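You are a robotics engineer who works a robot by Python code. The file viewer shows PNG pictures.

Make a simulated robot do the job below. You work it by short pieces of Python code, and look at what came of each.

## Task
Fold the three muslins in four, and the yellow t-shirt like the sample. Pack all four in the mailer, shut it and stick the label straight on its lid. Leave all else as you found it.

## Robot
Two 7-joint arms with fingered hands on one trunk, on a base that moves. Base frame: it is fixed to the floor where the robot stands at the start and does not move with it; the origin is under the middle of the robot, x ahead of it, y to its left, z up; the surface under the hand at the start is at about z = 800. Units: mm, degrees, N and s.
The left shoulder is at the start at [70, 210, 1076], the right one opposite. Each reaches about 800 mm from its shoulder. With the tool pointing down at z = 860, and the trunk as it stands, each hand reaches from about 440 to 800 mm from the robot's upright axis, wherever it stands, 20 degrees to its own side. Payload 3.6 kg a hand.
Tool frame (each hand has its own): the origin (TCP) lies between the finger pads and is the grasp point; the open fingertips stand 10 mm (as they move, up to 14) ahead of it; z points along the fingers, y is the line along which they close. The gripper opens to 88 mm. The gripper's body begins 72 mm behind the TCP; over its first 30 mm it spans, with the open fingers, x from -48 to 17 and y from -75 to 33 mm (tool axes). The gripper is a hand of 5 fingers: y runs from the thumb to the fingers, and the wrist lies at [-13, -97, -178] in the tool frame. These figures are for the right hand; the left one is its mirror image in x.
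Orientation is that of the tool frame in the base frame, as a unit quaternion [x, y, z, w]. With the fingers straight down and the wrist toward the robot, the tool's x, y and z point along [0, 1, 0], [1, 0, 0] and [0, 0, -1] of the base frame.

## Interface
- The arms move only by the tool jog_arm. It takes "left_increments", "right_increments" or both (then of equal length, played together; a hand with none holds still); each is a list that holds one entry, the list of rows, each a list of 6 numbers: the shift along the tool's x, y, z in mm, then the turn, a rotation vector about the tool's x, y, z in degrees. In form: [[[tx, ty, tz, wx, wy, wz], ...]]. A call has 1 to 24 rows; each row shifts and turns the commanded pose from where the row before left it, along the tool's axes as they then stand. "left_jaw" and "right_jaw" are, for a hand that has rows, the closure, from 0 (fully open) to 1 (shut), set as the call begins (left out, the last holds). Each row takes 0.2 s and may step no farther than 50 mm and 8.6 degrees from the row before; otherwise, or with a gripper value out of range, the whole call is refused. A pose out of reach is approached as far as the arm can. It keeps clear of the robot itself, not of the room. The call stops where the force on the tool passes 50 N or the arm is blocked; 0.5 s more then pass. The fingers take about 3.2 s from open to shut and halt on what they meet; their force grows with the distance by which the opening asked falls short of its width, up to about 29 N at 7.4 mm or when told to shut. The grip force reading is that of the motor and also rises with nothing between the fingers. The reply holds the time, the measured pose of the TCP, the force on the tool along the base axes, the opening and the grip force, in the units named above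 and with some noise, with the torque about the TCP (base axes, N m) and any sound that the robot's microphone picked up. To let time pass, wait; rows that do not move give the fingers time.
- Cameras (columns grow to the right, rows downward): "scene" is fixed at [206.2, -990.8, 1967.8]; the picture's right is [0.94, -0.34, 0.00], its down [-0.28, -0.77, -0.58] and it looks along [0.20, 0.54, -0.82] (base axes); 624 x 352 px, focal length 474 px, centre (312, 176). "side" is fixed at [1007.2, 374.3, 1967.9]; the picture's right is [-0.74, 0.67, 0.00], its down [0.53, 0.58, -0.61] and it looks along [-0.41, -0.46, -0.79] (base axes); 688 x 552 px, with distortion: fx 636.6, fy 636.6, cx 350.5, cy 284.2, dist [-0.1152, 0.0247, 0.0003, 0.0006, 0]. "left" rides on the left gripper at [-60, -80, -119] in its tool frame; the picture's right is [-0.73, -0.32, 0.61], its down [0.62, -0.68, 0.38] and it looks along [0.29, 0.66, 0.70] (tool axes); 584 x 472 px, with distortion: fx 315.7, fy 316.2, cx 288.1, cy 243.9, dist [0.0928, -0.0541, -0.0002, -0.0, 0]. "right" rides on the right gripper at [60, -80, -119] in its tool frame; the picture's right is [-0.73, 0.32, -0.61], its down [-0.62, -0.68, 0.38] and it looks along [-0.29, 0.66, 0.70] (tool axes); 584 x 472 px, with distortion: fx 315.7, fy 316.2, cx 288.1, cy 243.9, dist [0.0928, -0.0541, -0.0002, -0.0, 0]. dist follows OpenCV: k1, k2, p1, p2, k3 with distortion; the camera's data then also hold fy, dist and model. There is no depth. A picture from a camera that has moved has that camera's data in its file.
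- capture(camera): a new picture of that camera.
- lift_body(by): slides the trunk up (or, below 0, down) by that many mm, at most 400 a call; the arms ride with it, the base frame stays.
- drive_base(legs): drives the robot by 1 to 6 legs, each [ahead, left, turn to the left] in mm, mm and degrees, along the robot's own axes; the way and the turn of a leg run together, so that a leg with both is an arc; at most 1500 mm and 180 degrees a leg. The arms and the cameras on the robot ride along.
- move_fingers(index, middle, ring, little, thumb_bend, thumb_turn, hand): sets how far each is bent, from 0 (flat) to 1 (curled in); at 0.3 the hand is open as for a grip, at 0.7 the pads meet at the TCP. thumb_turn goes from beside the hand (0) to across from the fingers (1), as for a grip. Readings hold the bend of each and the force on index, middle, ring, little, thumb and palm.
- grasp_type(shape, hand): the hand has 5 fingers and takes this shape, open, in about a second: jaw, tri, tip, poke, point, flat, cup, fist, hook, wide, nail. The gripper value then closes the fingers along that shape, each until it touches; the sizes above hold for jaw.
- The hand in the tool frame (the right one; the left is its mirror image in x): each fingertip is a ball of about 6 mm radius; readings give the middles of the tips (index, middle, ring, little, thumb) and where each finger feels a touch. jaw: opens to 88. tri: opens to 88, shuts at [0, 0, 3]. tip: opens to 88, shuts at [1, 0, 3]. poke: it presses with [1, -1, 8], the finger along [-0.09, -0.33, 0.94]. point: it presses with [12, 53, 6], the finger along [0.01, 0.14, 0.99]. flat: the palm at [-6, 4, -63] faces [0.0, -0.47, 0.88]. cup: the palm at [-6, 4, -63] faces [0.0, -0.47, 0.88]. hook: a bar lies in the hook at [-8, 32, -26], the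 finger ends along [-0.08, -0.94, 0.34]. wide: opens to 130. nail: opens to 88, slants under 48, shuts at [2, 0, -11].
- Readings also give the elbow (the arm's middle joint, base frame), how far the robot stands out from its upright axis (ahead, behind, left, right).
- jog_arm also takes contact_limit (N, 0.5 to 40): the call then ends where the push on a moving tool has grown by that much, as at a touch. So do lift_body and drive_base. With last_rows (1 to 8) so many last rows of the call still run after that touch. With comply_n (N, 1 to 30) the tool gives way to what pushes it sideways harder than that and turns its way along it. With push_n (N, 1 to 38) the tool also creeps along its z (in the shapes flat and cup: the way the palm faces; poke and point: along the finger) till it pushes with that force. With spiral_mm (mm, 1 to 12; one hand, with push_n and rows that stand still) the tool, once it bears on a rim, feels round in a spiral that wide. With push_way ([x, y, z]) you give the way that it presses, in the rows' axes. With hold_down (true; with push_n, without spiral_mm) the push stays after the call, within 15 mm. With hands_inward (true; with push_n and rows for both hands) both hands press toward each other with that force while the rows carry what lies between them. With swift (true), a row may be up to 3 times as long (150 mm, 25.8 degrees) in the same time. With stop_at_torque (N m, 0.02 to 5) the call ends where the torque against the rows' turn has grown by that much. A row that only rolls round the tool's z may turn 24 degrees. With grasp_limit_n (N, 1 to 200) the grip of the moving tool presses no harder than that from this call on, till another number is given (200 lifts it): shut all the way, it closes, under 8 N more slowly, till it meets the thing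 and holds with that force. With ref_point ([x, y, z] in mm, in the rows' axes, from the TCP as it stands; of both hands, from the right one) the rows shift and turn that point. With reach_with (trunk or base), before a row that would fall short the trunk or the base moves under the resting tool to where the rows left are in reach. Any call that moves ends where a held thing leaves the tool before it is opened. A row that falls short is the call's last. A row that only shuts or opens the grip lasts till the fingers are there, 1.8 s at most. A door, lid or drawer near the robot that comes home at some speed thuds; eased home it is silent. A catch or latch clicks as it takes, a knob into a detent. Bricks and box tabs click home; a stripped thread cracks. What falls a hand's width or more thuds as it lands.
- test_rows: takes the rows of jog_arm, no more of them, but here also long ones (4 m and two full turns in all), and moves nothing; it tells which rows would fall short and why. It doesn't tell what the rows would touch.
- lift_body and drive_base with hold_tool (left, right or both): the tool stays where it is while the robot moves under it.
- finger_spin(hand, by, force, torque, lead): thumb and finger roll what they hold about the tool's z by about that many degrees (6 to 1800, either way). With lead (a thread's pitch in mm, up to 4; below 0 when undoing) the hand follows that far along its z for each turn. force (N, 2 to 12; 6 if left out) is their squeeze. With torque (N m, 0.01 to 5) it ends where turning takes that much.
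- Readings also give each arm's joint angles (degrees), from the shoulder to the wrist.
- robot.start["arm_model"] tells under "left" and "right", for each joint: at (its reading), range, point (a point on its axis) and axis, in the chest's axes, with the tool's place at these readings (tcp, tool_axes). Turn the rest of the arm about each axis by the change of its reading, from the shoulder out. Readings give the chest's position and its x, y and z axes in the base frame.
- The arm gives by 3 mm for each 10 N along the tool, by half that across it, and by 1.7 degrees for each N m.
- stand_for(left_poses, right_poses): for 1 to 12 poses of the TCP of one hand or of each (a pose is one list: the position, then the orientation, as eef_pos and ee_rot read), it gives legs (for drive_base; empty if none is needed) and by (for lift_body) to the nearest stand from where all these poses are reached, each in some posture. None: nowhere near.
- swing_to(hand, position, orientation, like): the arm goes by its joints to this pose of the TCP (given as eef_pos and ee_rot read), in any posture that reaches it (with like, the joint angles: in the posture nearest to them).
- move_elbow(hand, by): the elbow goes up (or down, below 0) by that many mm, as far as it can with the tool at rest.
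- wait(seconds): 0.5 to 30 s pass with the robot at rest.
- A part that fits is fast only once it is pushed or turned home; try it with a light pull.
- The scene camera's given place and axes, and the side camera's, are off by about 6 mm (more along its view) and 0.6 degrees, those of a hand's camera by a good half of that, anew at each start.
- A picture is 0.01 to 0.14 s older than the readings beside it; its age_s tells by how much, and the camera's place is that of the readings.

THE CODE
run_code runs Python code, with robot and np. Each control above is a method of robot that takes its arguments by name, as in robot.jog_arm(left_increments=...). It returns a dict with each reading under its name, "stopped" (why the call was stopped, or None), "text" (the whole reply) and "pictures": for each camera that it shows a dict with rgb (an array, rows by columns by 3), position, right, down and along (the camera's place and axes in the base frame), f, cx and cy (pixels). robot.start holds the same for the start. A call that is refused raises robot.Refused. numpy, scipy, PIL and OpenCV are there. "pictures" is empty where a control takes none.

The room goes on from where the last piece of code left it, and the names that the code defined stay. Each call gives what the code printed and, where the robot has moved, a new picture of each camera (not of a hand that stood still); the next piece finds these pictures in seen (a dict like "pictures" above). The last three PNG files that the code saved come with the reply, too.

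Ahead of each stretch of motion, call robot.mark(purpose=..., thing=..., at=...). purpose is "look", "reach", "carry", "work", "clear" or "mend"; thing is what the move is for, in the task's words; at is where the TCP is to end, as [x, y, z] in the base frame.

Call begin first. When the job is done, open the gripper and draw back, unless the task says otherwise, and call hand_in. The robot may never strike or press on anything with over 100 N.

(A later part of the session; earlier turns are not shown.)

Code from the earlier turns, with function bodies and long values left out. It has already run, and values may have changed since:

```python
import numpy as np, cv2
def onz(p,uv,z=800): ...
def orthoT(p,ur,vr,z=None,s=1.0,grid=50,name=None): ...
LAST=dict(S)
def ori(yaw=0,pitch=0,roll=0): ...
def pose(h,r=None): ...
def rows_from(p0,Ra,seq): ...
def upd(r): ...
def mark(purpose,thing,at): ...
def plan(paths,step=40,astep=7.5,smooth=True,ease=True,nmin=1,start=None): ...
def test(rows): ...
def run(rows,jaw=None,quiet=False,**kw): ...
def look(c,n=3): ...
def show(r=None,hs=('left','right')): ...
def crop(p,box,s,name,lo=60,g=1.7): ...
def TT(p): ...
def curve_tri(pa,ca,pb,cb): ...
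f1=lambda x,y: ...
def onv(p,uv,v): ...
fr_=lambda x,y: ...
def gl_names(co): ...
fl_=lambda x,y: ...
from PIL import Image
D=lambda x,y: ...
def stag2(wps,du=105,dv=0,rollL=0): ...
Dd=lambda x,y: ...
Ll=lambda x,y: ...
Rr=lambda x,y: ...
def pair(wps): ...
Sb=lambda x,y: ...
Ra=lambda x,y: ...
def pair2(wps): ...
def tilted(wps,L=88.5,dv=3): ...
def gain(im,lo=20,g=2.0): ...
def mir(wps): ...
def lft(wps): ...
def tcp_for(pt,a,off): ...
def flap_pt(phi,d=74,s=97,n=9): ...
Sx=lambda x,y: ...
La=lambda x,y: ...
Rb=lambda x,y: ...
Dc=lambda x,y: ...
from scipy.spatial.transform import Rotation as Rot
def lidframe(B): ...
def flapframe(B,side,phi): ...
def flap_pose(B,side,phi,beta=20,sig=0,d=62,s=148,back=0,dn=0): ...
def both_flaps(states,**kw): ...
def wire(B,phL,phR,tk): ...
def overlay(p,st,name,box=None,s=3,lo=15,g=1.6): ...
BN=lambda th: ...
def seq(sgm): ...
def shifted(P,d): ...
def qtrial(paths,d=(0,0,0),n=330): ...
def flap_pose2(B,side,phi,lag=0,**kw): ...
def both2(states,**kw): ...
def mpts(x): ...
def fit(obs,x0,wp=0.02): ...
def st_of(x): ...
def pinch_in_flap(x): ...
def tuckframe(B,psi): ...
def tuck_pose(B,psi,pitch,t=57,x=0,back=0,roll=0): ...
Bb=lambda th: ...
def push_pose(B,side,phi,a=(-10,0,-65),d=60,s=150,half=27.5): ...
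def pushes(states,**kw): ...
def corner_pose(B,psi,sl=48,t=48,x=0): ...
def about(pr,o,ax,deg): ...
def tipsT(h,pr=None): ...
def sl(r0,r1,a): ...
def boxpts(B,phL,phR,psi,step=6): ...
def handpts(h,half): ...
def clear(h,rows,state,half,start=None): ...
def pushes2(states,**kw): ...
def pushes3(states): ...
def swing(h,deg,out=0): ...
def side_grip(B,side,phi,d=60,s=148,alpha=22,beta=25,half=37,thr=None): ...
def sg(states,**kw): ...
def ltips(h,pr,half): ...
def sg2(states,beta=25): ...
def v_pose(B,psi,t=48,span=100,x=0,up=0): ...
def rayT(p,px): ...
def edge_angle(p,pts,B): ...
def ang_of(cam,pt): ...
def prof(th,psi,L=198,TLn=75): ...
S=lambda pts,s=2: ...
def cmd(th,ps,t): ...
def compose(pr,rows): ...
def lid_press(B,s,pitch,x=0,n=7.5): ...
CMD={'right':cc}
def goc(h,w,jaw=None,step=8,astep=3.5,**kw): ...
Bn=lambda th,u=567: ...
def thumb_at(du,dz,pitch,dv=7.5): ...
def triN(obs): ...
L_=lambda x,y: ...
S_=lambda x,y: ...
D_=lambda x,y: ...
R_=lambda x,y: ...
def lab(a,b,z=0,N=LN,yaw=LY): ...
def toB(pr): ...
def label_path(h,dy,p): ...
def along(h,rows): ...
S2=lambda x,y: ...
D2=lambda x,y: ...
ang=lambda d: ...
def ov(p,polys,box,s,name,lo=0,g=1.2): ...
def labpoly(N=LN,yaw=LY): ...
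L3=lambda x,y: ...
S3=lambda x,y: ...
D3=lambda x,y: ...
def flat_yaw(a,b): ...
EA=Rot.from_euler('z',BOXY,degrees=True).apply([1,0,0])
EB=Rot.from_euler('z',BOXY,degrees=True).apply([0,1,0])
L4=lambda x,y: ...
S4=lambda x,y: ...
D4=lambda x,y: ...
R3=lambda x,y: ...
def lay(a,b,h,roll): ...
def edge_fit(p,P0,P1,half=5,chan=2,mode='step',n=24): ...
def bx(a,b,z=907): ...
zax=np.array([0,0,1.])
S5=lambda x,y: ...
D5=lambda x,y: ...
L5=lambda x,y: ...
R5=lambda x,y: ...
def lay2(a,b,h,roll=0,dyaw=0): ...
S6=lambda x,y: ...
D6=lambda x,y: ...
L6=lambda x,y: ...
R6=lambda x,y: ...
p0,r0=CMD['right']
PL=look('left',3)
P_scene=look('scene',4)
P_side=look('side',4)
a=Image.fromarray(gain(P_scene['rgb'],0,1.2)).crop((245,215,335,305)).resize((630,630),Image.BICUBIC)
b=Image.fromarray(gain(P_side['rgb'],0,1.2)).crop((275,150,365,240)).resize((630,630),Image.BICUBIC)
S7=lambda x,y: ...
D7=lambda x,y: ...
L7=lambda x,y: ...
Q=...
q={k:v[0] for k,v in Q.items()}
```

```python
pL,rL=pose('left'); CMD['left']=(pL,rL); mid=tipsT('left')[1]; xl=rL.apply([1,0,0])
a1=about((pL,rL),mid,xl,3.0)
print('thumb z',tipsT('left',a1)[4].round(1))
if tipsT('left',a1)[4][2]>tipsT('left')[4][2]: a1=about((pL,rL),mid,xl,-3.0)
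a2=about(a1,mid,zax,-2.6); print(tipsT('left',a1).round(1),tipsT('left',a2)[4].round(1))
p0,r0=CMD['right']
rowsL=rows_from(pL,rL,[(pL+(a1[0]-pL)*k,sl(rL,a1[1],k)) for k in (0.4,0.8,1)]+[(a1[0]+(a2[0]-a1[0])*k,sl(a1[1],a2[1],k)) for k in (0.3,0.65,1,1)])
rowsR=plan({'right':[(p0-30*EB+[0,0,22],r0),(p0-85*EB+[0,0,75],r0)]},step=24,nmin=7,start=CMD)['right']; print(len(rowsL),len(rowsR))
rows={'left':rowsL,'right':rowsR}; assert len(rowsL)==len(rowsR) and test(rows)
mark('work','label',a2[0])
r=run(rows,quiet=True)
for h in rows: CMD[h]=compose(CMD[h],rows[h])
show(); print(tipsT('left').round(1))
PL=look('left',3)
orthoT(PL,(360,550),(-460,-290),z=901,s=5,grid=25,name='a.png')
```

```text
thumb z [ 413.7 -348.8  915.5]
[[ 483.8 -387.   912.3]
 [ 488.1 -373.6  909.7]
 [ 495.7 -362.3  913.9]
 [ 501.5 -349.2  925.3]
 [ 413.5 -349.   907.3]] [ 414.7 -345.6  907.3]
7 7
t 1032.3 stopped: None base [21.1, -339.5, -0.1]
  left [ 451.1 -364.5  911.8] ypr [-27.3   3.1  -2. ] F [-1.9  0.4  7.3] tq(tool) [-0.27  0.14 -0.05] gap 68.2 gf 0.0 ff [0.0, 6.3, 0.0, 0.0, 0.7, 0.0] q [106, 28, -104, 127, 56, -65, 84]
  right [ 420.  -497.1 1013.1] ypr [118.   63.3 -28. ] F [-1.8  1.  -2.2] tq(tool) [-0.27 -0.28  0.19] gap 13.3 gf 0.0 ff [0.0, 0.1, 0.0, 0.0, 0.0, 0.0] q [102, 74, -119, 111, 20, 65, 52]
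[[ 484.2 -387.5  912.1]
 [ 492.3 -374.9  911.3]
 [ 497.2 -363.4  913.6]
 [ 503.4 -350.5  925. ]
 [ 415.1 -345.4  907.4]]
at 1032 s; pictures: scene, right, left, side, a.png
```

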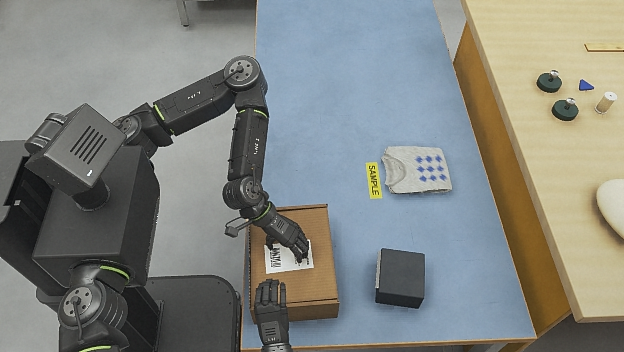

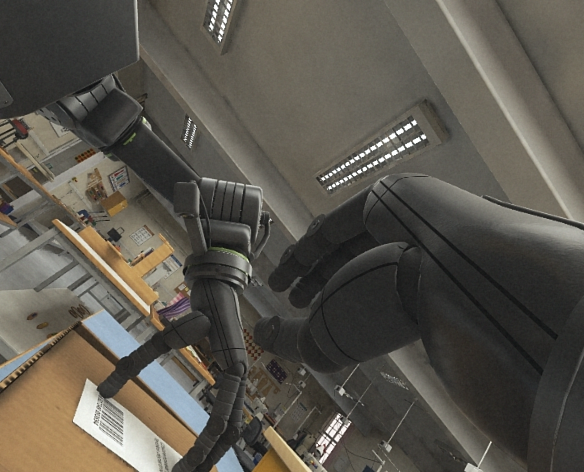

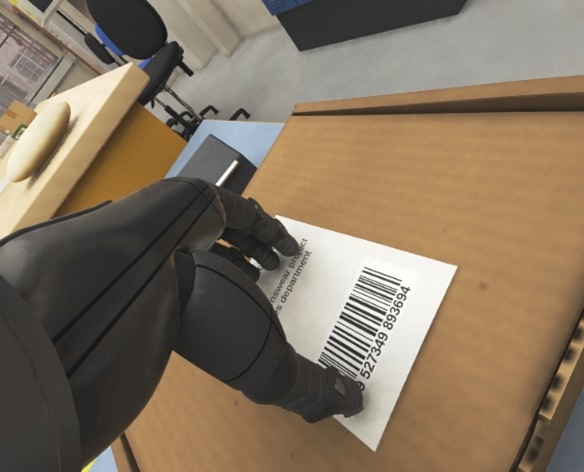

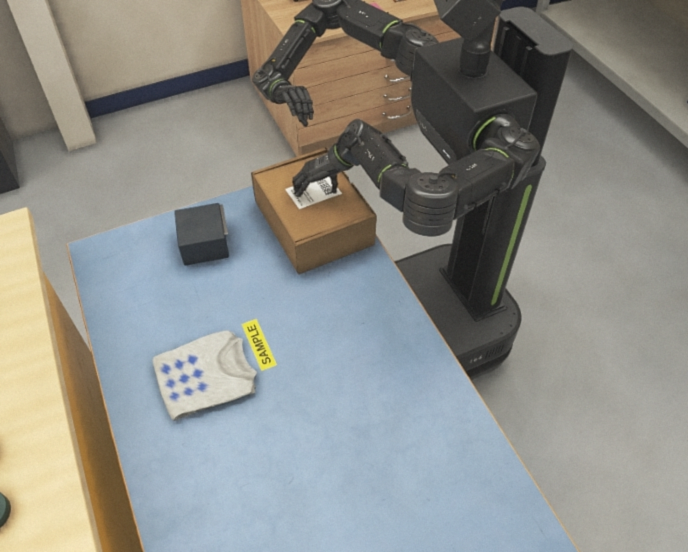

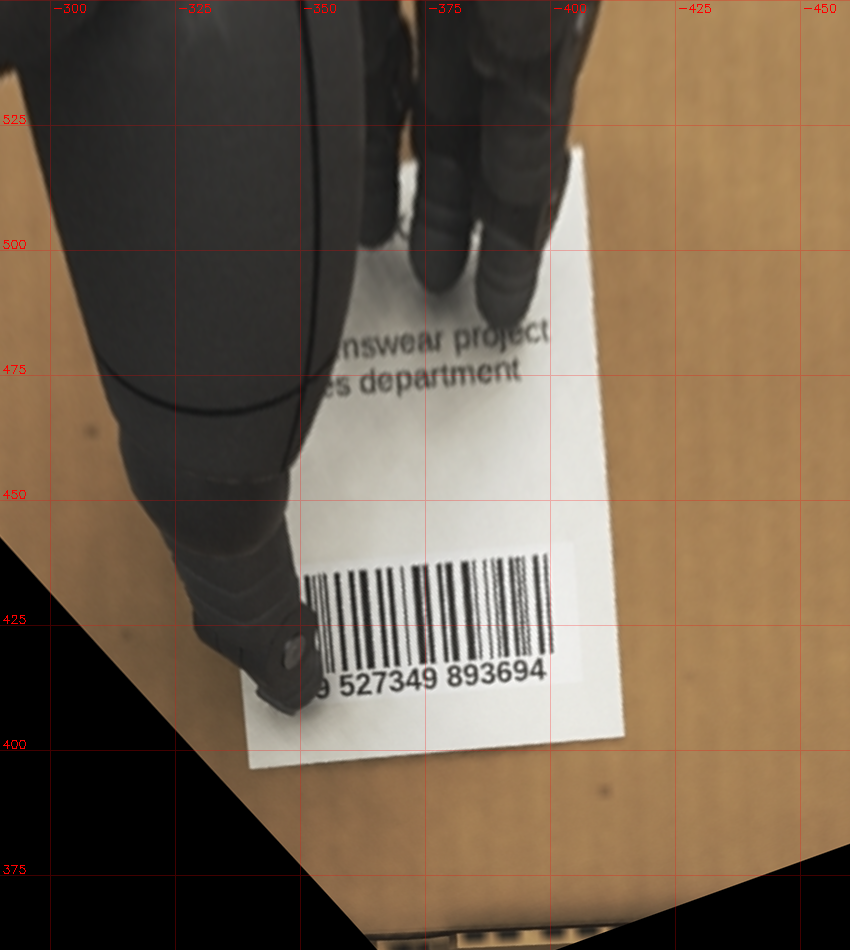

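```python
PR=look('right',5);PL=look('left',5)
crop(PR,(0,300,260,472),4.4,'a.png',lo=0,g=1.25)
crop(PL,(260,60,584,472),2.6,'b.png',lo=0,g=1.25)
```

```text
at 1032 s; pictures: a.png, b.png
```

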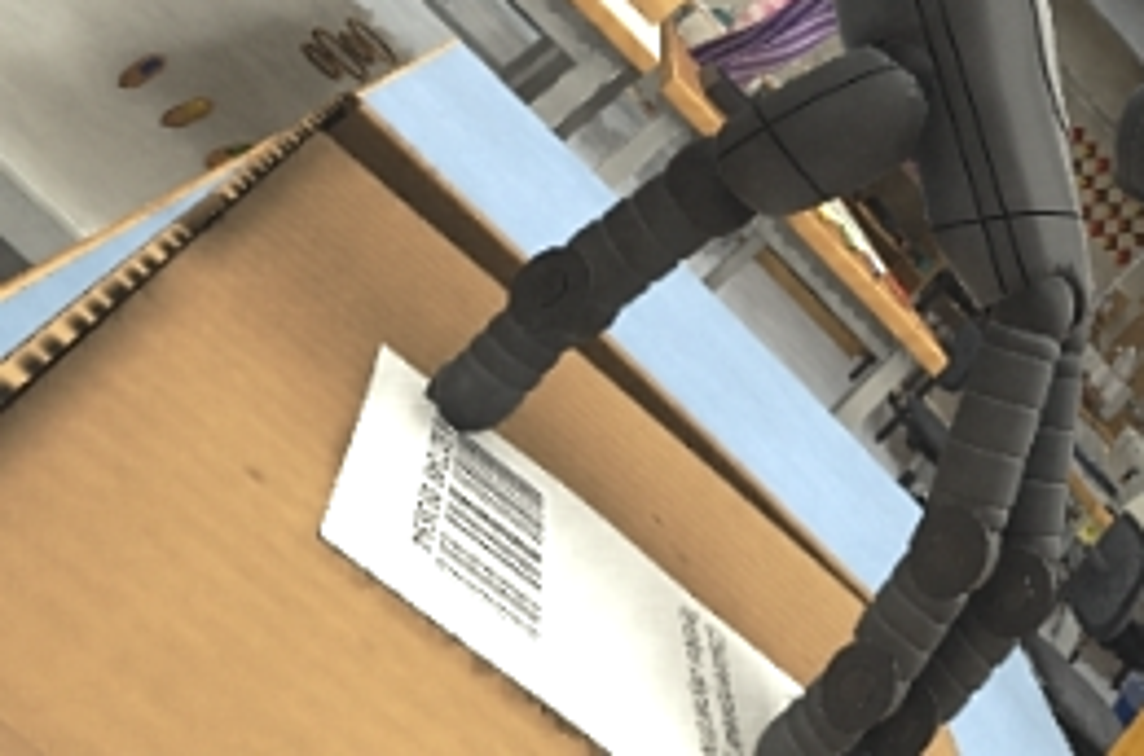

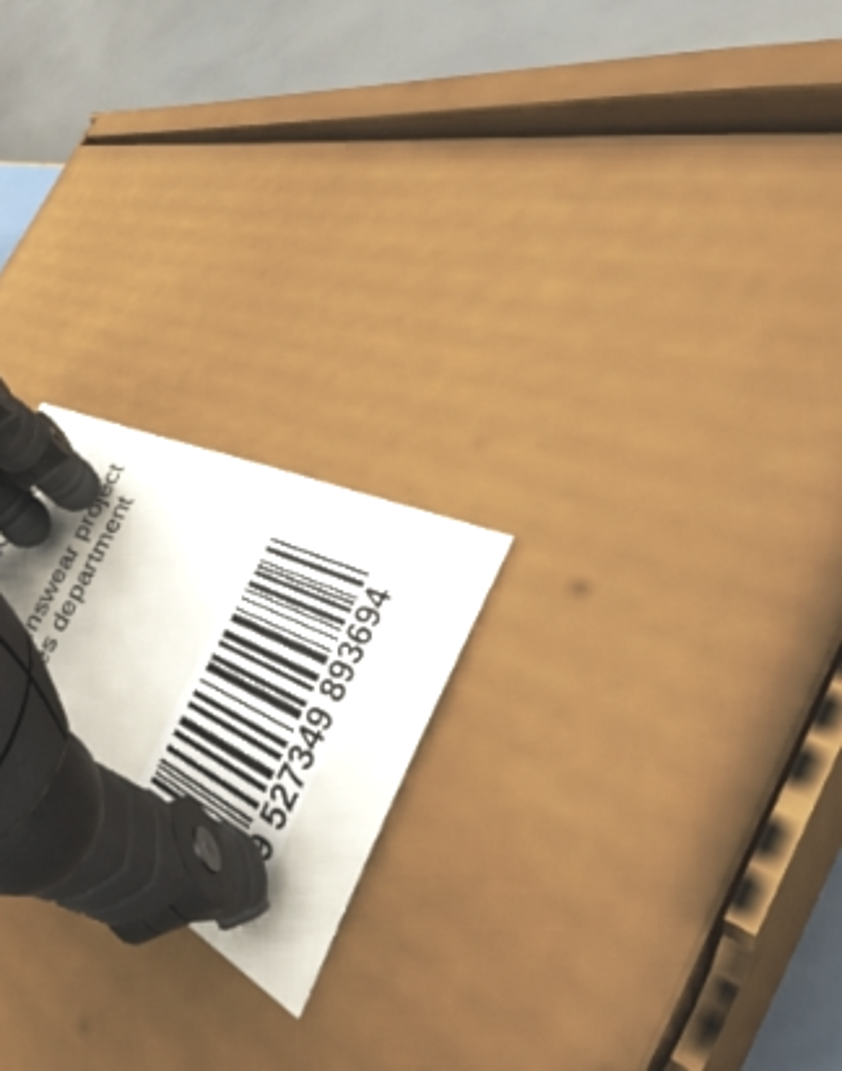

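```python
R8=lambda x,y:(PR,(x/4.4-.5,300+y/4.4-.5)); L8=lambda x,y:(PL,(260+x/2.6-.5,60+y/2.6-.5))
print('spot',triN([R8(253,471),L8(579,588)]))
print('nR',triN([R8(319,533),L8(514,537)]))
print('nL',triN([R8(384,344),L8(299,1018)]))
print('spot2',triN([R8(571,398),L8(84,1025)]))
# lid edge against the right side wall's inner top edge
for nm,pts in (('rim',[(300,121),(560,100),(830,80)]),('lid edge',[(100,144),(300,142),(560,137),(830,133)])):
    out=[]
    for a in pts:
        c,d=rayT(*L8(*a)); bb=-123.5 if nm=='rim' else -122.5; t=(bb-(c-bx(0,0))@EB)/(d@EB); X=c+t*d; out.append([round(float((X-bx(0,0))@EA)),round(float(X[2]),1)])
    print(nm,out)
```

```text
spot (array([ 394.2, -411.1,  900.6]), [2.2, 2.0])
nR (array([ 405. , -414.9,  901.4]), [2.4, 2.2])
nL (array([ 399. , -339.7,  900.9]), [2.7, 2.5])
spot2 (array([ 428.3, -316.8,  906.5]), [7.8, 7.1])
rim [[13, 908.3], [-42, 908.3], [-78, 908.5]]
lid edge [[85, 906.2], [15, 903.0], [-41, 900.4], [-79, 898.9]]
at 1032 s; pictures: none, as the robot has not moved
```

```python
LCn=np.array([458,-371.5,0.]); la=Rot.from_euler('z',4.9,degrees=True).apply([1,0,0]); lb=Rot.from_euler('z',4.9,degrees=True).apply([0,1,0])
def ztip(X): return 911.3+0.0445*((X-bx(0,0))@EA-25)
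thT=np.array([0.3,-28.6,1.8]); miT=np.array([9.2,27.8,3.0])
best=min(((abs((lambda r_:(r_.apply(miT-thT))[2]-0.0445*(r_.apply(miT-thT)@EA))(ori(-4,pi,-1.5))),pi) for pi in np.arange(0,8,0.05)))[1]
rd=ori(-4,best,-1.5); print(best,rd.apply(miT-thT).round(1))
def dab(a,b,dz):
    X=LCn+a*la+b*lb; X[2]=ztip(X)+dz; return (X-rd.apply(thT),rd)
def dabrows(spots,start):
    poses=[]
    for a,b in spots: poses+=[dab(a,b,4),dab(a,b,-1),dab(a,b,-2.8),dab(a,b,-2.8),dab(a,b,-2.8),dab(a,b,4)]
    return rows_from(start[0],start[1],poses)
pL,rL=CMD['left']
first=dab(-46,25,5)
mark('work','label',dab(-46,25,-1)[0])
CMD['left']=(pose('left')[0]-[0,0,2.1],pose('left')[1])
r=goc('left',[(pose('left')[0]+[0,0,6],rL),(first[0]+[0,0,3],rd)],jaw=0.5,step=10,astep=6,grasp_limit_n=3); show(None,['left']); print(CMD['left'][0].round(1),tipsT('left').round(1))
PL=look('left',3)
orthoT(PL,(360,550),(-460,-290),z=901,s=5,grid=25,name='a.png')
```

```text
4.05 [56.8  4.9  2.6]
t 1034.2 stopped: None base [21.1, -339.5, -0.1]
  left [ 438.2 -352.1  918.9] ypr [-4.3  3.1 -1.3] F [-0.7  0.2  0.3] tq(tool) [-0.05  0.03  0.  ] gap 44.1 gf 0.1 ff [0.1, 0.1, 0.1, 0.1, 0.0, 0.0] q [121, 17, -114, 129, 64, -72, 115]
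[ 438.3 -352.8  919.5] [[ 466.5 -359.   917.1]
 [ 467.1 -345.8  917.2]
 [ 467.8 -331.1  918.8]
 [ 470.3 -318.3  929.6]
 [ 409.7 -350.1  914.3]]
at 1034 s; pictures: scene, left, side, a.png
```

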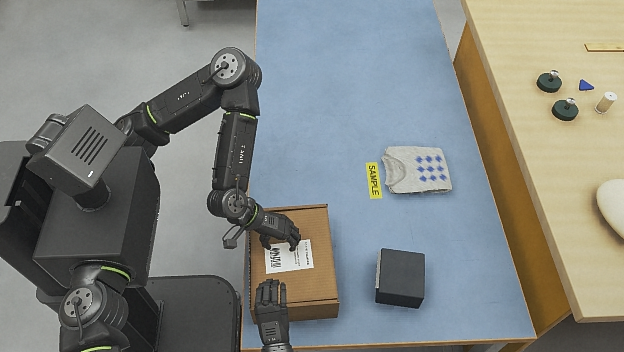

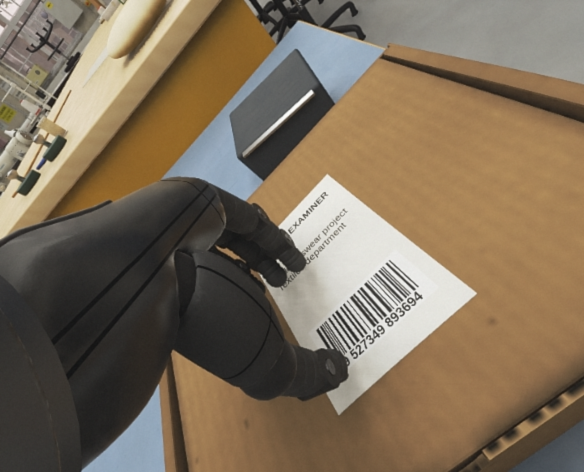

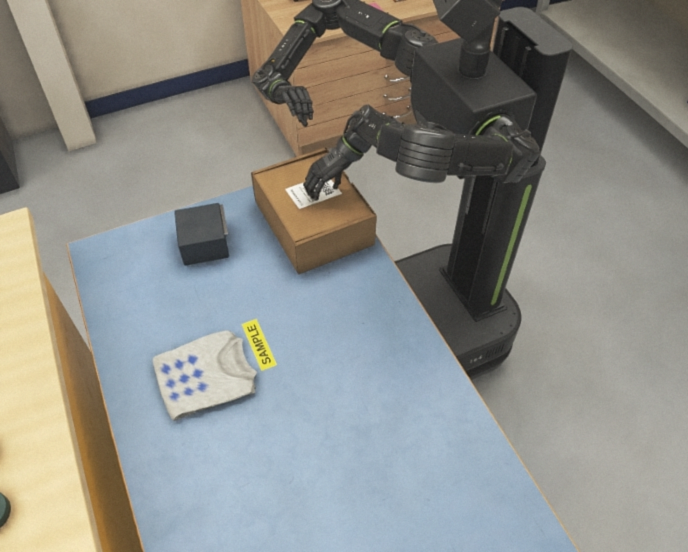

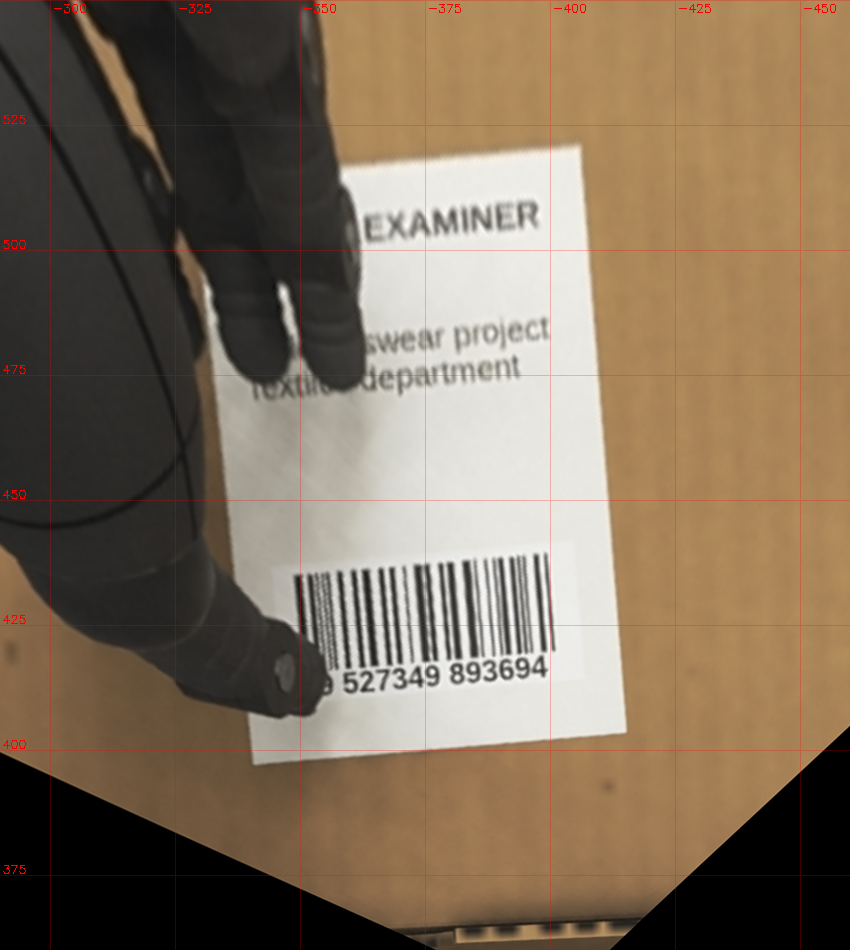

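```python
print(pose('left')); print(pose('right')); print(CMD)
rows=dabrows([(-46,25),(-46,0),(-46,-25),(-11,-25),(-11,0),(-11,25)],CMD['left'])
print(np.round(np.array(rows),1))
from PIL import Image
for c in ('side','left','scene'):
    p=robot.capture(camera=c)['pictures'][c]
    Image.fromarray(np.array(p['rgb']).astype('uint8')).resize((p['rgb'].shape[1]*2,p['rgb'].shape[0]*2),Image.LANCZOS).save(c+'_n.png')
```

```text
(array([ 438.21097294, -352.08747947,  918.9       ]), Rotation.from_matrix(array([[ 0.07618254,  0.99568793,  0.0529318 ],
                            [ 0.99683977, -0.07485729, -0.02658679],
                            [-0.02250982,  0.05478997, -0.99824414]])))
(array([ 420.61477742, -496.90468806, 1012.7       ]), Rotation.from_matrix(array([[-0.97692793, -0.20867373,  0.04546523],
                            [-0.04205039,  0.39665729,  0.91700314],
                            [-0.20938858,  0.89393415, -0.3962804 ]])))
{'right': (array([ 419.01727525, -496.44625132, 1013.16009306]), Rotation.from_matrix(array([[-0.97541373, -0.21551007,  0.04608103],
                            [-0.04478301,  0.39856305,  0.91604693],
                            [-0.21578353,  0.89146111, -0.39841506]]))), 'left': (array([ 438.34681741, -352.75385844,  919.5271734 ]), Rotation.from_matrix(array([[ 0.07157687,  0.99507293,  0.06860479],
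                            [ 0.99709324, -0.06958228, -0.03103818],
                            [-0.02611158,  0.07062699, -0.99716098]])))}
[[  0.1  -0.3   4.   -0.   -0.    0. ]
 [  0.1  -0.4   5.    0.    0.    0. ]
 [  0.   -0.1   1.8   0.    0.    0. ]
 [  0.    0.    0.    0.    0.    0. ]
 [  0.    0.    0.    0.    0.    0. ]
 [ -0.2   0.5  -6.8   0.    0.    0. ]
 [-24.7   3.9   0.9   0.    0.    0. ]
 [  0.1  -0.4   5.    0.    0.    0. ]
 [  0.   -0.1   1.8   0.    0.    0. ]
 [  0.    0.    0.    0.    0.    0. ]
 [  0.    0.    0.    0.    0.    0. ]
 [ -0.2   0.5  -6.8   0.    0.    0. ]
 [-24.7   3.9   0.9   0.    0.    0. ]
 [  0.1  -0.4   5.    0.    0.    0. ]
 [  0.   -0.1   1.8   0.    0.    0. ]
 [  0.    0.    0.    0.    0.    0. ]
 [  0.    0.    0.    0.    0.    0. ]
 [ -0.2   0.5  -6.8   0.    0.    0. ]
 [  5.4  34.6   0.7   0.    0.    0. ]
 [  0.1  -0.4   5.    0.    0.    0. ]
 [  0.   -0.1   1.8   0.    0.    0. ]
 [  0.    0.    0.    0.    0.    0. ]
 [  0.    0.    0.    0.    0.    0. ]
 [ -0.2   0.5  -6.8   0.    0.    0. ]
 [ 24.7  -3.9  -0.9   0.    0.    0. ]
 [  0.1  -0.4   5.    0.    0.    0. ]
 [  0.   -0.1   1.8   0.    0.    0. ]
 [  0.    0.    0.    0.    0.    0. ]
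 [  0.    0.    0.    0.    0.    0. ]
 [ -0.2   0.5  -6.8   0.    0.    0. ]
 [ 24.7  -3.9  -0.9   0.    0.    0. ]
 [  0.1  -0.4   5.    0.    0.    0. ]
 [  0.   -0.1   1.8   0.    0.    0. ]
 [  0.    0.    0.    0.    0.    0. ]
 [  0.    0.    0.    0.    0.    0. ]
 [ -0.2   0.5  -6.8   0.    0.    0. ]]
at 1034 s; pictures: side_n.png, left_n.png, scene_n.png
```

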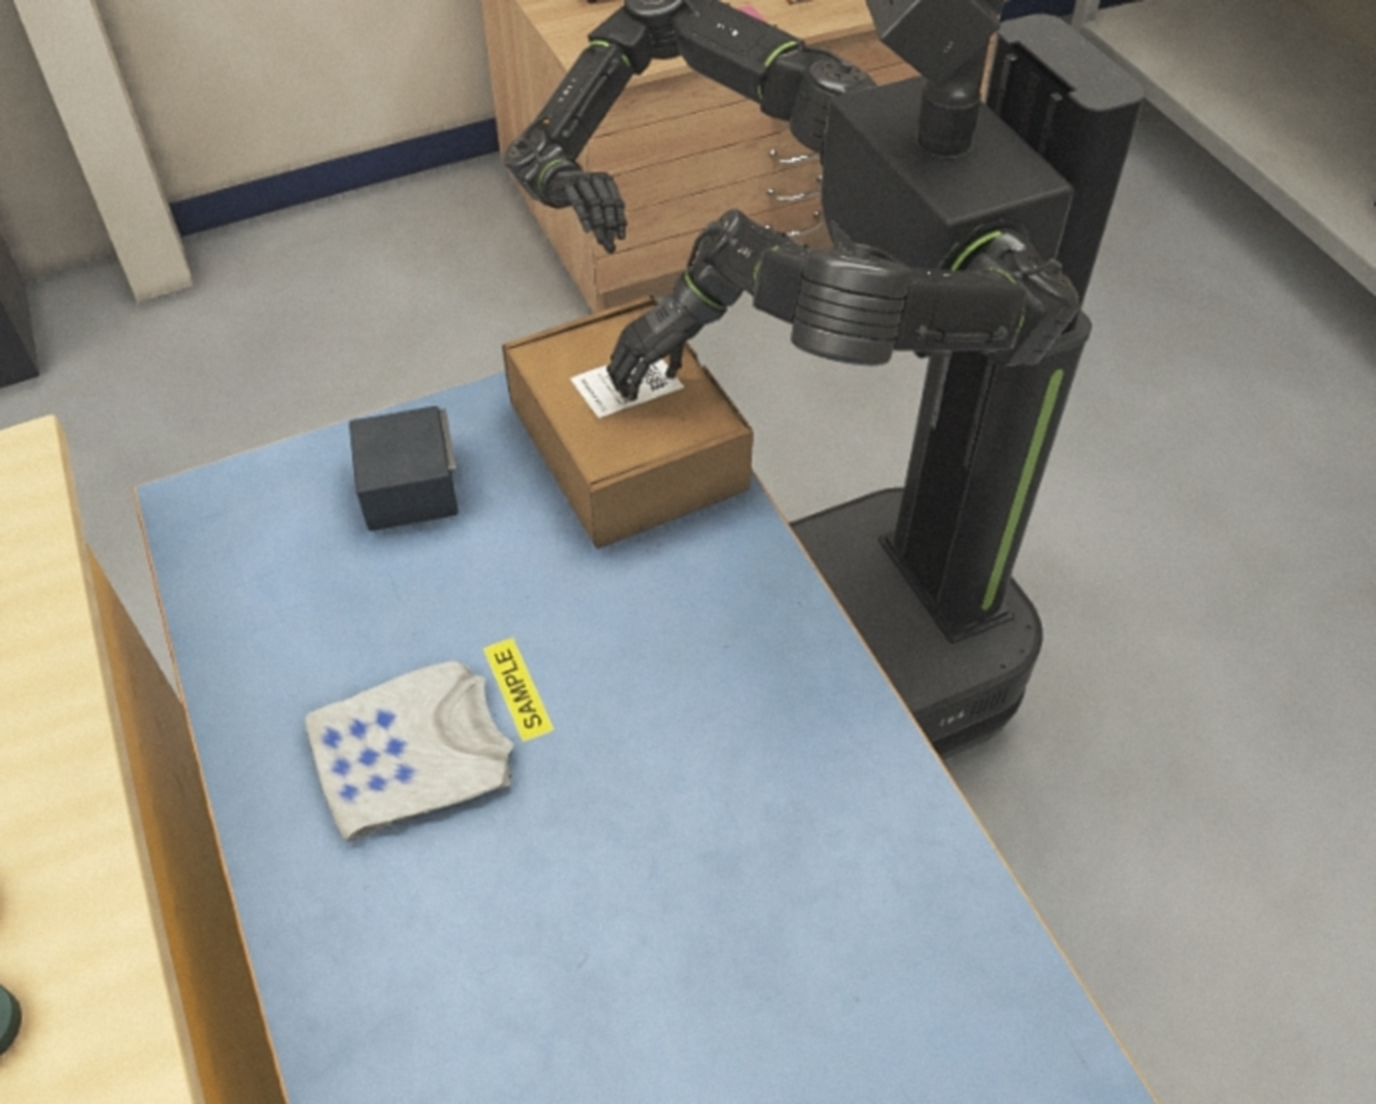

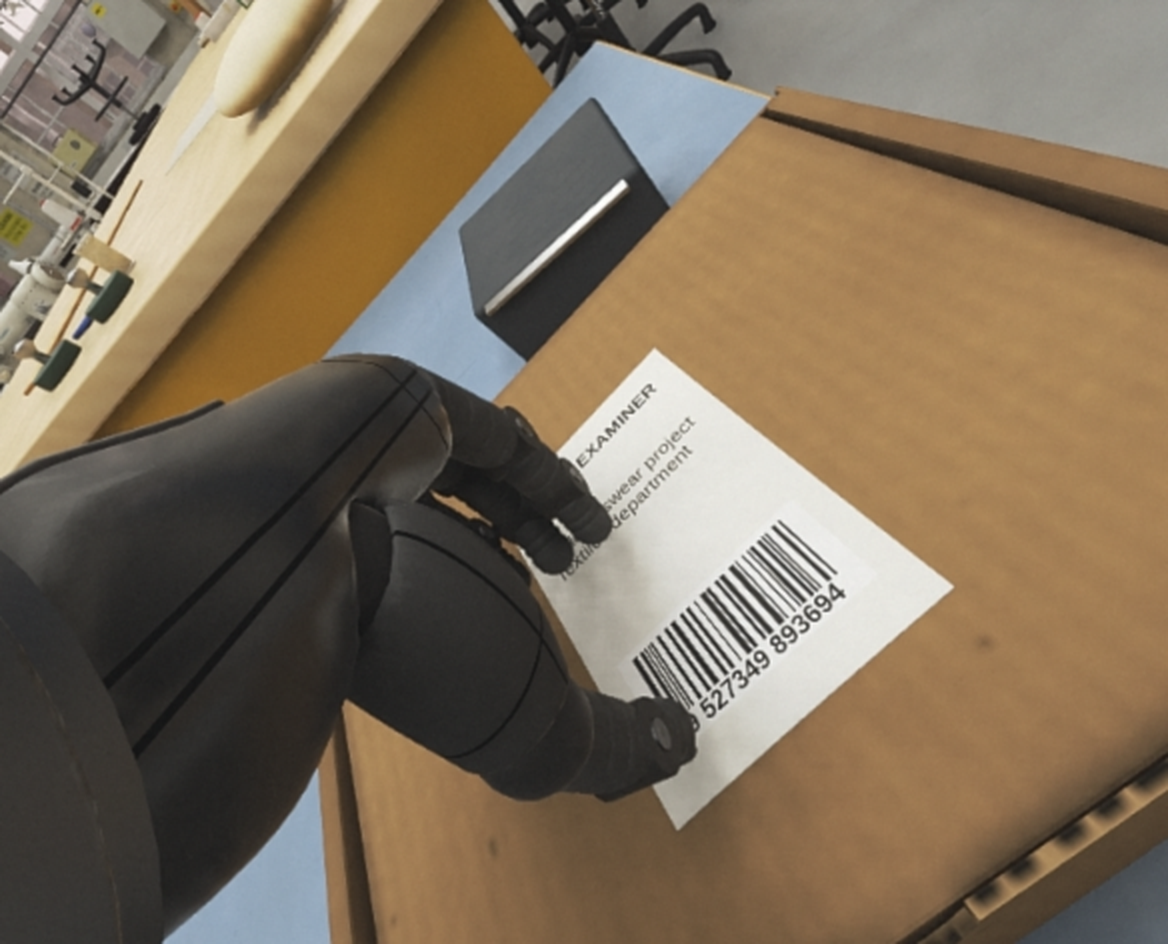

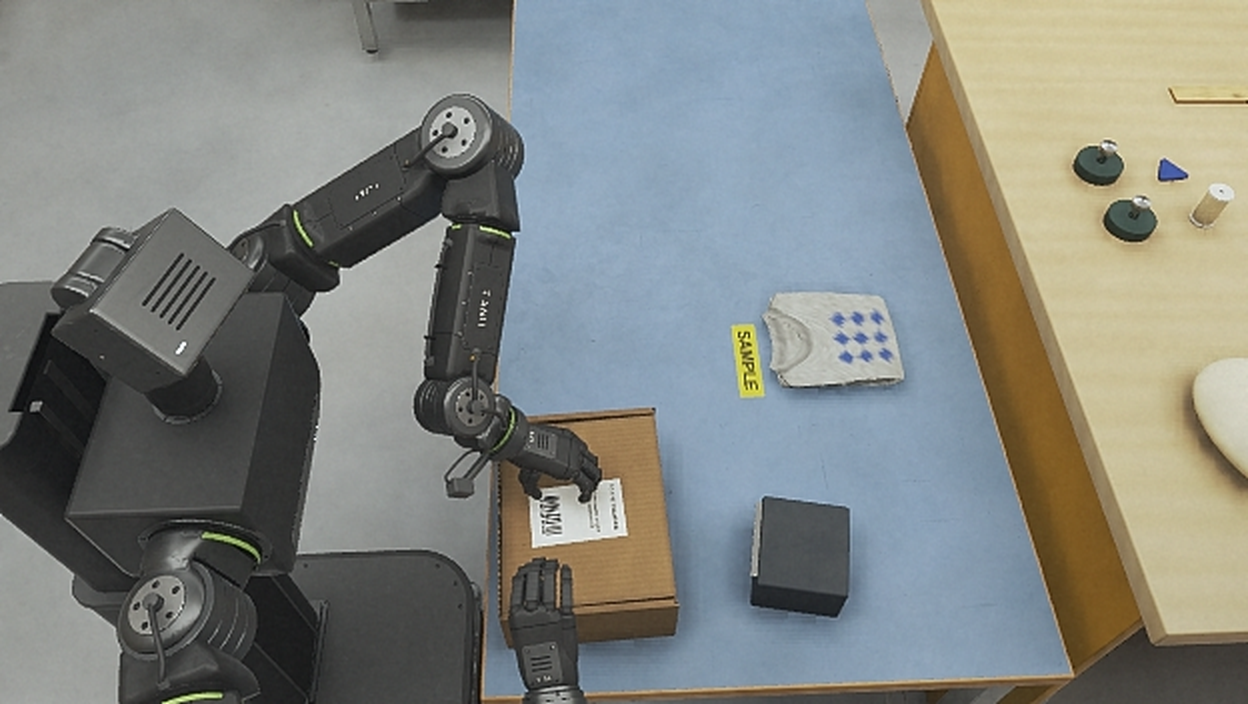

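```python
rl=dabrows([(-46,25),(-46,0),(-46,-25)],CMD['left'])
pr,rr=CMD['right']
tgt=(np.array([385.,-590.,1035.]),rr)
rrw=plan({'right':[tgt]},step=9,astep=3,start={'right':CMD['right']})['right']
print(len(rl),len(rrw))
rrw=list(rrw)+[[0]*6]*(len(rl)-len(rrw))
rows={'left':rl,'right':rrw}
if test(rows):
    mark('work','label',dab(-46,-25,-2.8)[0])
    r=run({'left':rl[:-1],'right':rrw[:-1]},{'right':0})
    CMD['left']=compose(CMD['left'],rl[:-1]); CMD['right']=compose(CMD['right'],rrw[:-1])
    print(r['text'][:1800])
```

```text
18 13
t 1037.7 stopped: None base [21.1, -339.5, -0.1]
  left [ 441.7 -403.   910.7] ypr [-4.4  2.9 -1.3] F [-1.2  1.   8.8] tq(tool) [ 0.17 -0.06  0.02] gap 44.4 gf 0.1 ff [0.1, 1.1, 0.1, 0.0, 7.7, 0.1] q [121, 6, -115, 120, 67, -70, 117]
  right [ 386.2 -590.4 1034.8] ypr [118.   63.3 -28. ] F [-1.1  0.7 -1.8] tq(tool) [-0.24 -0.19  0.11] gap 86.1 gf 0.0 ff [0.1, 0.1, 0.0, 0.0, 0.1, 0.1] q [106, 88, -116, 108, 12, 79, 64]
t: 1037.7
left_eef_pos: [299.0, -517.8, 910.7]
left_ee_rot: [0.829, 0.559, 0.005, 0.027]
left_ft_force: [-0.8, 1.3, 8.8]
left_mean force: [-0.78, 0.67, 8.24]
left_torque: [0.01, 0.18, -0.03]
left_finger_gap: 44.4
left_finger_force: 0.1
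left_shape: jaw
left_bend: [0.5, 0.5, 0.5, 0.5, 0.5, 1.0]
left_finger forces: [0.1, 1.1, 0.1, 0.0, 7.7, 0.1]
left_fingertips: [[-4.7, 28.6, 3.5], [8.5, 28.2, 3.1], [23.2, 27.9, 1.1], [35.9, 30.0, -9.9], [0.5, -29.6, 2.3]]
left_touch: [-, [12.2, 26.8, 10.5], -, -, [-3.1, -32.0, 9.2]]
left_joint angles: [121.3, 6.3, -114.6, 120.5, 66.8, -69.5, 117.3]
left_elbow: [305.0, -226.0, 1228.0]
right_eef_pos: [189.4, -679.6, 1034.8]
right_ee_rot: [0.052, 0.834, 0.526, 0.159]
right_ft_force: [-0.8, 1.0, -1.8]
right_mean force: [-1.06, 0.85, -1.81]
right_torque: [0.28, -0.05, -0.16]
right_finger_gap: 86.1
right_finger_force: 0.0
right_shape: jaw
right_bend: [0.3, 0.3, 0.29, 0.3, 0.3, 0.97]
right_finger forces: [0.1, 0.1, 0.0, 0.0, 0.1, 0.1]
right_fingertips: [[5.3, 49.7, 1.8], [-10.5, 50.5, 3.1], [-23.2, 50.8, 1.3], [-37.1, 47.6, -16.3], [-0.3, -50.0, 1.1]]
right_joint angles: [105.5, 88.5, -116.0, 107.6, 12.4, 78.6, 64.3]
right_elbow: [-136.0, -857.0, 1075.0]
left joints allow a turn about the tool's z of: [60.0, -60.0]
right joints allow a turn about the tool's z of: [130.0, 0.0]
trunk travel left (down, up): [-613.0, 327.0]
robot x, y, heading: [-82.6, -330.0, -17.7]
stands out: [480.0, 270.0, 290.0, 580.0]
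chest position: [-82.6, -334.6, 1078.1]
chest axes: [[0.9545, -0.2981, -0.0012], [0.2981, 0.9545, 0.0016], [0.0007, -0.0019, 1.0]]
at 1038 s; pictures: scene, right, left, side
```

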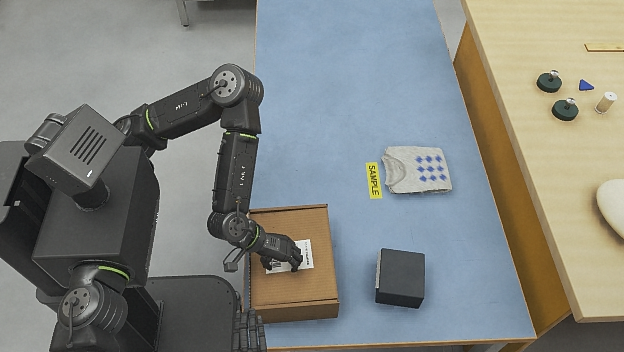

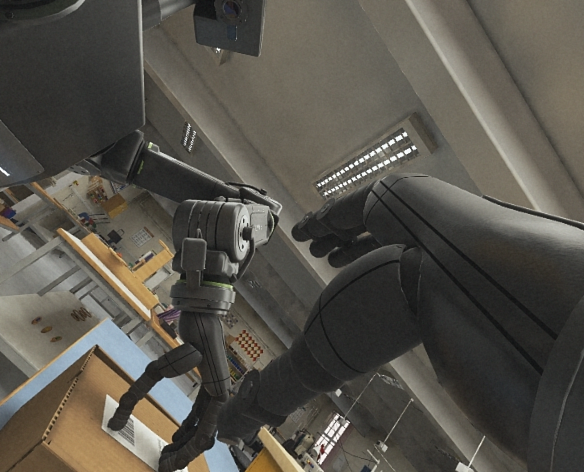

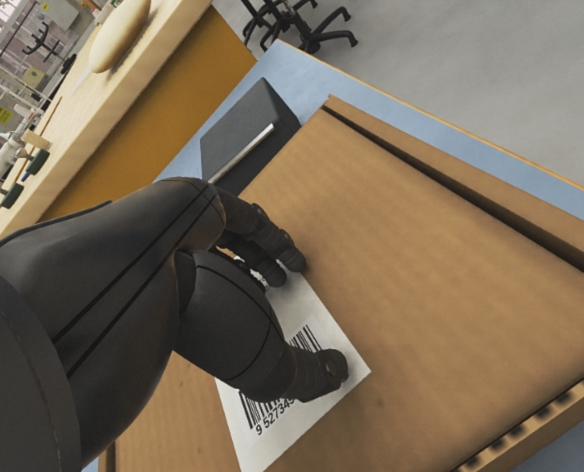

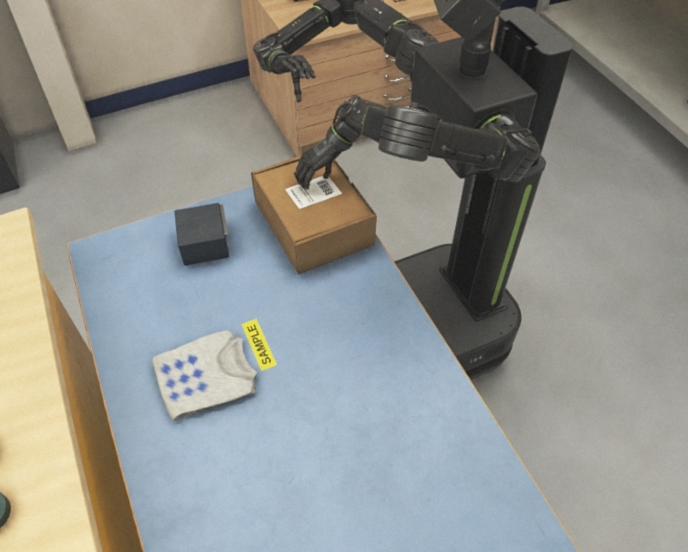

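```python
from scipy.spatial.transform import Rotation as Rot
rd0=rd
rd=rd0*Rot.from_rotvec([np.radians(1.5),0,0])
def dabrows2(spots,start):
    poses=[dab(-46,-25,5)]
    for a,b in spots: poses+=[dab(a,b,5),dab(a,b,-0.3),dab(a,b,-2.2),dab(a,b,-2.2),dab(a,b,-2.2),dab(a,b,5)]
    return rows_from(start[0],start[1],poses[:-1])
rl=dabrows2([(-11,-25),(-11,0),(-11,25)],CMD['left'])
print(np.round(np.array(rl),1))
if test({'left':rl}):
    mark('work','label',dab(-11,25,-2.2)[0])
    r=run({'left':rl})
    CMD['left']=compose(CMD['left'],rl)
```

```text
[[-0.2  0.6 -7.   1.5 -0.   0. ]
 [ 5.4 34.6 -0.2  0.   0.   0. ]
 [ 0.1 -0.2  5.3  0.   0.   0. ]
 [ 0.  -0.1  1.9  0.   0.   0. ]
 [ 0.   0.   0.   0.   0.   0. ]
 [ 0.   0.   0.   0.   0.   0. ]
 [-0.2  0.3 -7.2  0.   0.   0. ]
 [24.7 -3.9 -0.8  0.   0.   0. ]
 [ 0.1 -0.2  5.3  0.   0.   0. ]
 [ 0.  -0.1  1.9  0.   0.   0. ]
 [ 0.   0.   0.   0.   0.   0. ]
 [ 0.   0.   0.   0.   0.   0. ]
 [-0.2  0.3 -7.2  0.   0.   0. ]
 [24.7 -3.9 -0.8  0.   0.   0. ]
 [ 0.1 -0.2  5.3  0.   0.   0. ]
 [ 0.  -0.1  1.9  0.   0.   0. ]
 [ 0.   0.   0.   0.   0.   0. ]
 [ 0.   0.   0.   0.   0.   0. ]]
t 1041.4 stopped: None base [21.1, -339.5, -0.1]
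  left [ 473.1 -350.2  912.2] ypr [-4.4  2.2 -1.3] F [-0.2 -0.2  8.7] tq(tool) [0.03 0.04 0.01] gap 43.8 gf 0.1 ff [0.1, 4.2, 0.0, 0.1, 4.1, 0.0] q [122, 16, -119, 122, 65, -64, 110]
at 1041 s; pictures: scene, left, side
```

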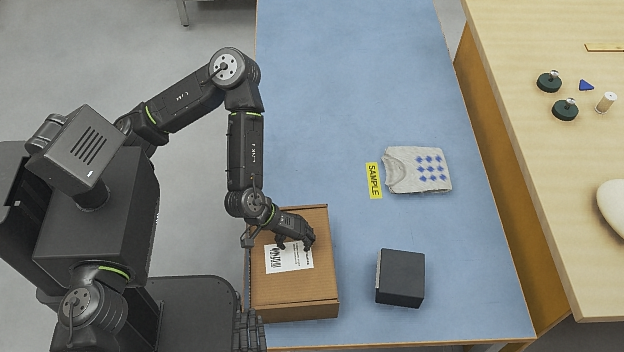

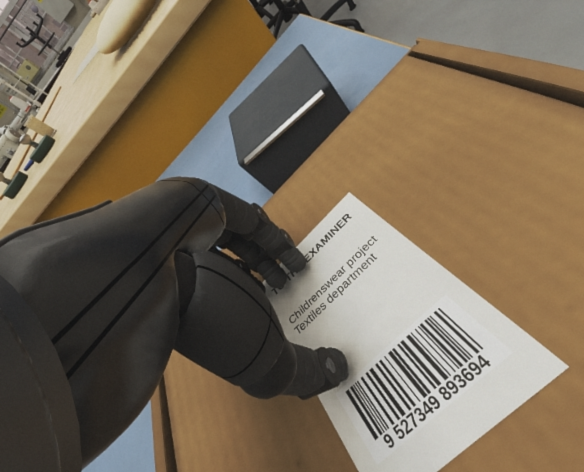

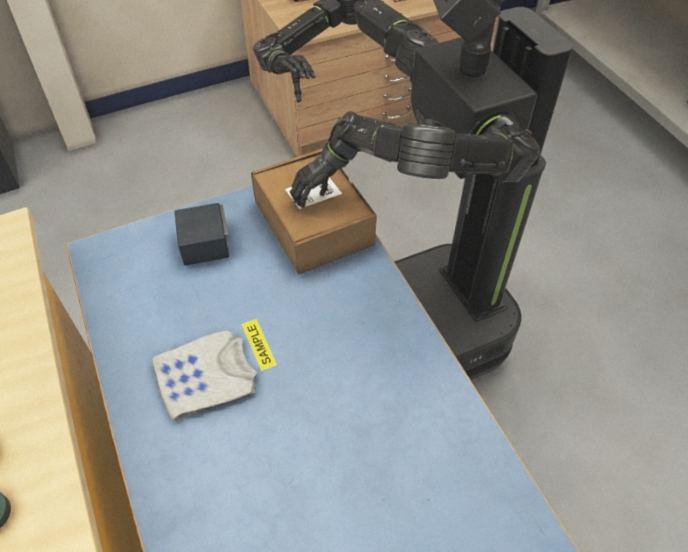

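```python
p0,r0=CMD['left']
p1=p0+np.array([0,0,30.]); p2=p0+np.array([-15,35,75.]); p3=np.array([420.,-150.,1040.])
r3=ori(10,20,0)
rows1=plan({'left':[(p1,r0)]},step=12,astep=3,start={'left':CMD['left']})
rows2=plan({'left':[(p2,sl(r0,r3,0.25)),(p3,r3)]},step=24,astep=3.5,start={'left':(p1,r0)})
allr={'left':list(rows1['left'])+list(rows2['left'])}
print(len(allr['left']))
if test(allr):
    mark('clear','label',p3)
    r=run(rows1,quiet=True)
    r=run(rows2,0)
    CMD['left']=compose(CMD['left'],allr['left'])
```

```text
17
TEST: ['left hand would fall short: row 14, 15, 16, 17 (row 14: joint 4 at its end (1 is at the shoulder); short by 16.0 mm and 1.0 degrees; the last pose is in reach with the trunk moved by -100.0 mm; with reach_with the robot looks for a place from which the rows are in reach)']
at 1041 s; pictures: scene, side
```

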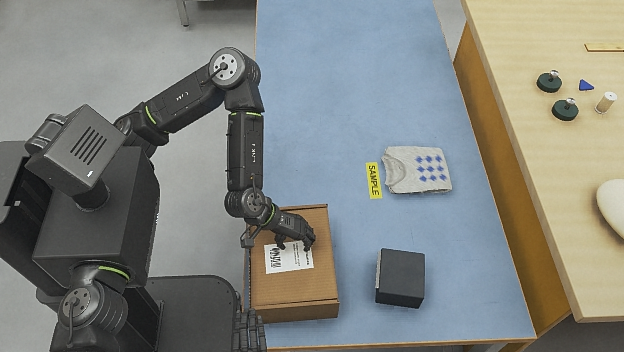

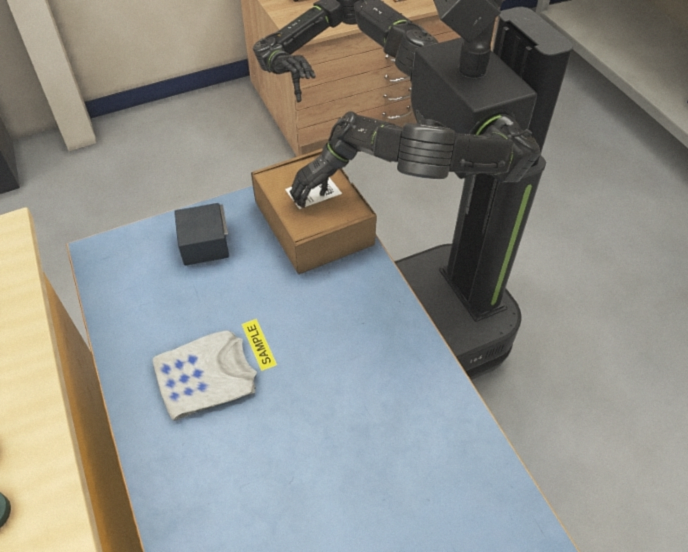

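```python
done=False
for p3,r3 in [(np.array([455.,-160.,1035.]),ori(-15,10,0)),(np.array([480.,-160.,1035.]),ori(-10,10,0)),(np.array([510.,-160.,1030.]),ori(-5,8,0))]:
    p2=p0+np.array([0,35,75.])
    rows2=plan({'left':[(p2,sl(r0,r3,0.25)),(p3,r3)]},step=24,astep=3.5,start={'left':(p1,r0)})
    allr={'left':list(rows1['left'])+list(rows2['left'])}
    if test(allr):
        print('use',p3)
        mark('clear','label',p3)
        r=run(rows1,quiet=True)
        r=run(rows2,0)
        CMD['left']=compose(CMD['left'],allr['left']); done=True
        break
print(done)
```

```text
use [ 455. -160. 1035.]
t 1045.6 stopped: None base [21.1, -339.5, -0.1]
  left [ 456.5 -160.8 1035.2] ypr [-15.2   9.    0. ] F [ 0.1 -0.3  1.2] tq(tool) [ 0.11  0.06 -0.01] gap 81.9 gf 0.0 ff [0.0, 0.1, 0.0, 0.1, 0.1, 0.0] q [144, 65, -121, 137, 79, -61, 61]
True
at 1046 s; pictures: scene, left, side
```

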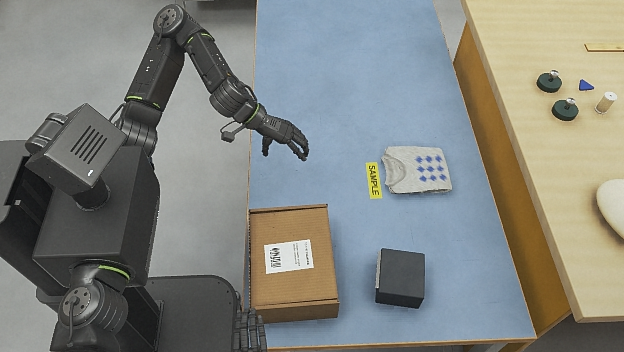

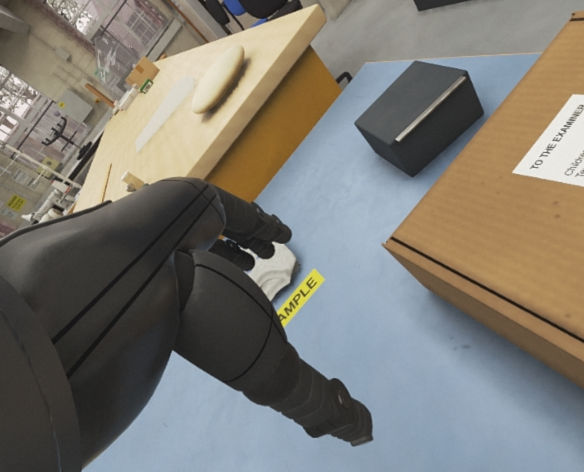

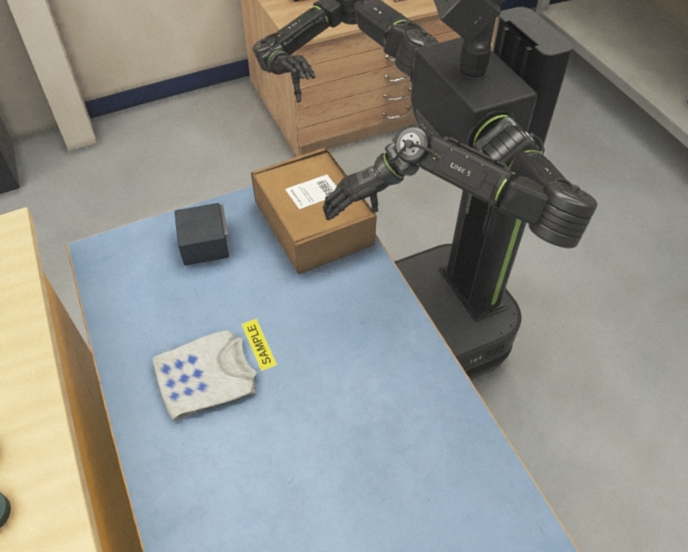

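```python
from PIL import Image
def avg(c,n=6):
    return np.mean([np.array(robot.capture(camera=c)['pictures'][c]['rgb']).astype(float) for _ in range(n)],0).astype('uint8')
for c in ('scene','side'):
    a=np.array(robot.start['pictures'][c]['rgb']).astype('uint8'); b=avg(c)
    if c=='scene': 
        Image.fromarray(b[190:335,225:370]).resize((1015,1015),Image.LANCZOS).save('fin_box.png')
        im=np.vstack([a,b]); Image.fromarray(im).resize((im.shape[1]*3//2,im.shape[0]*3//2),Image.LANCZOS).save('fin_scene.png')
    else:
        Image.fromarray(np.hstack([a,b])).save('fin_side.png')
```

```text
at 1050 s; pictures: fin_box.png, fin_scene.png, fin_side.png
```

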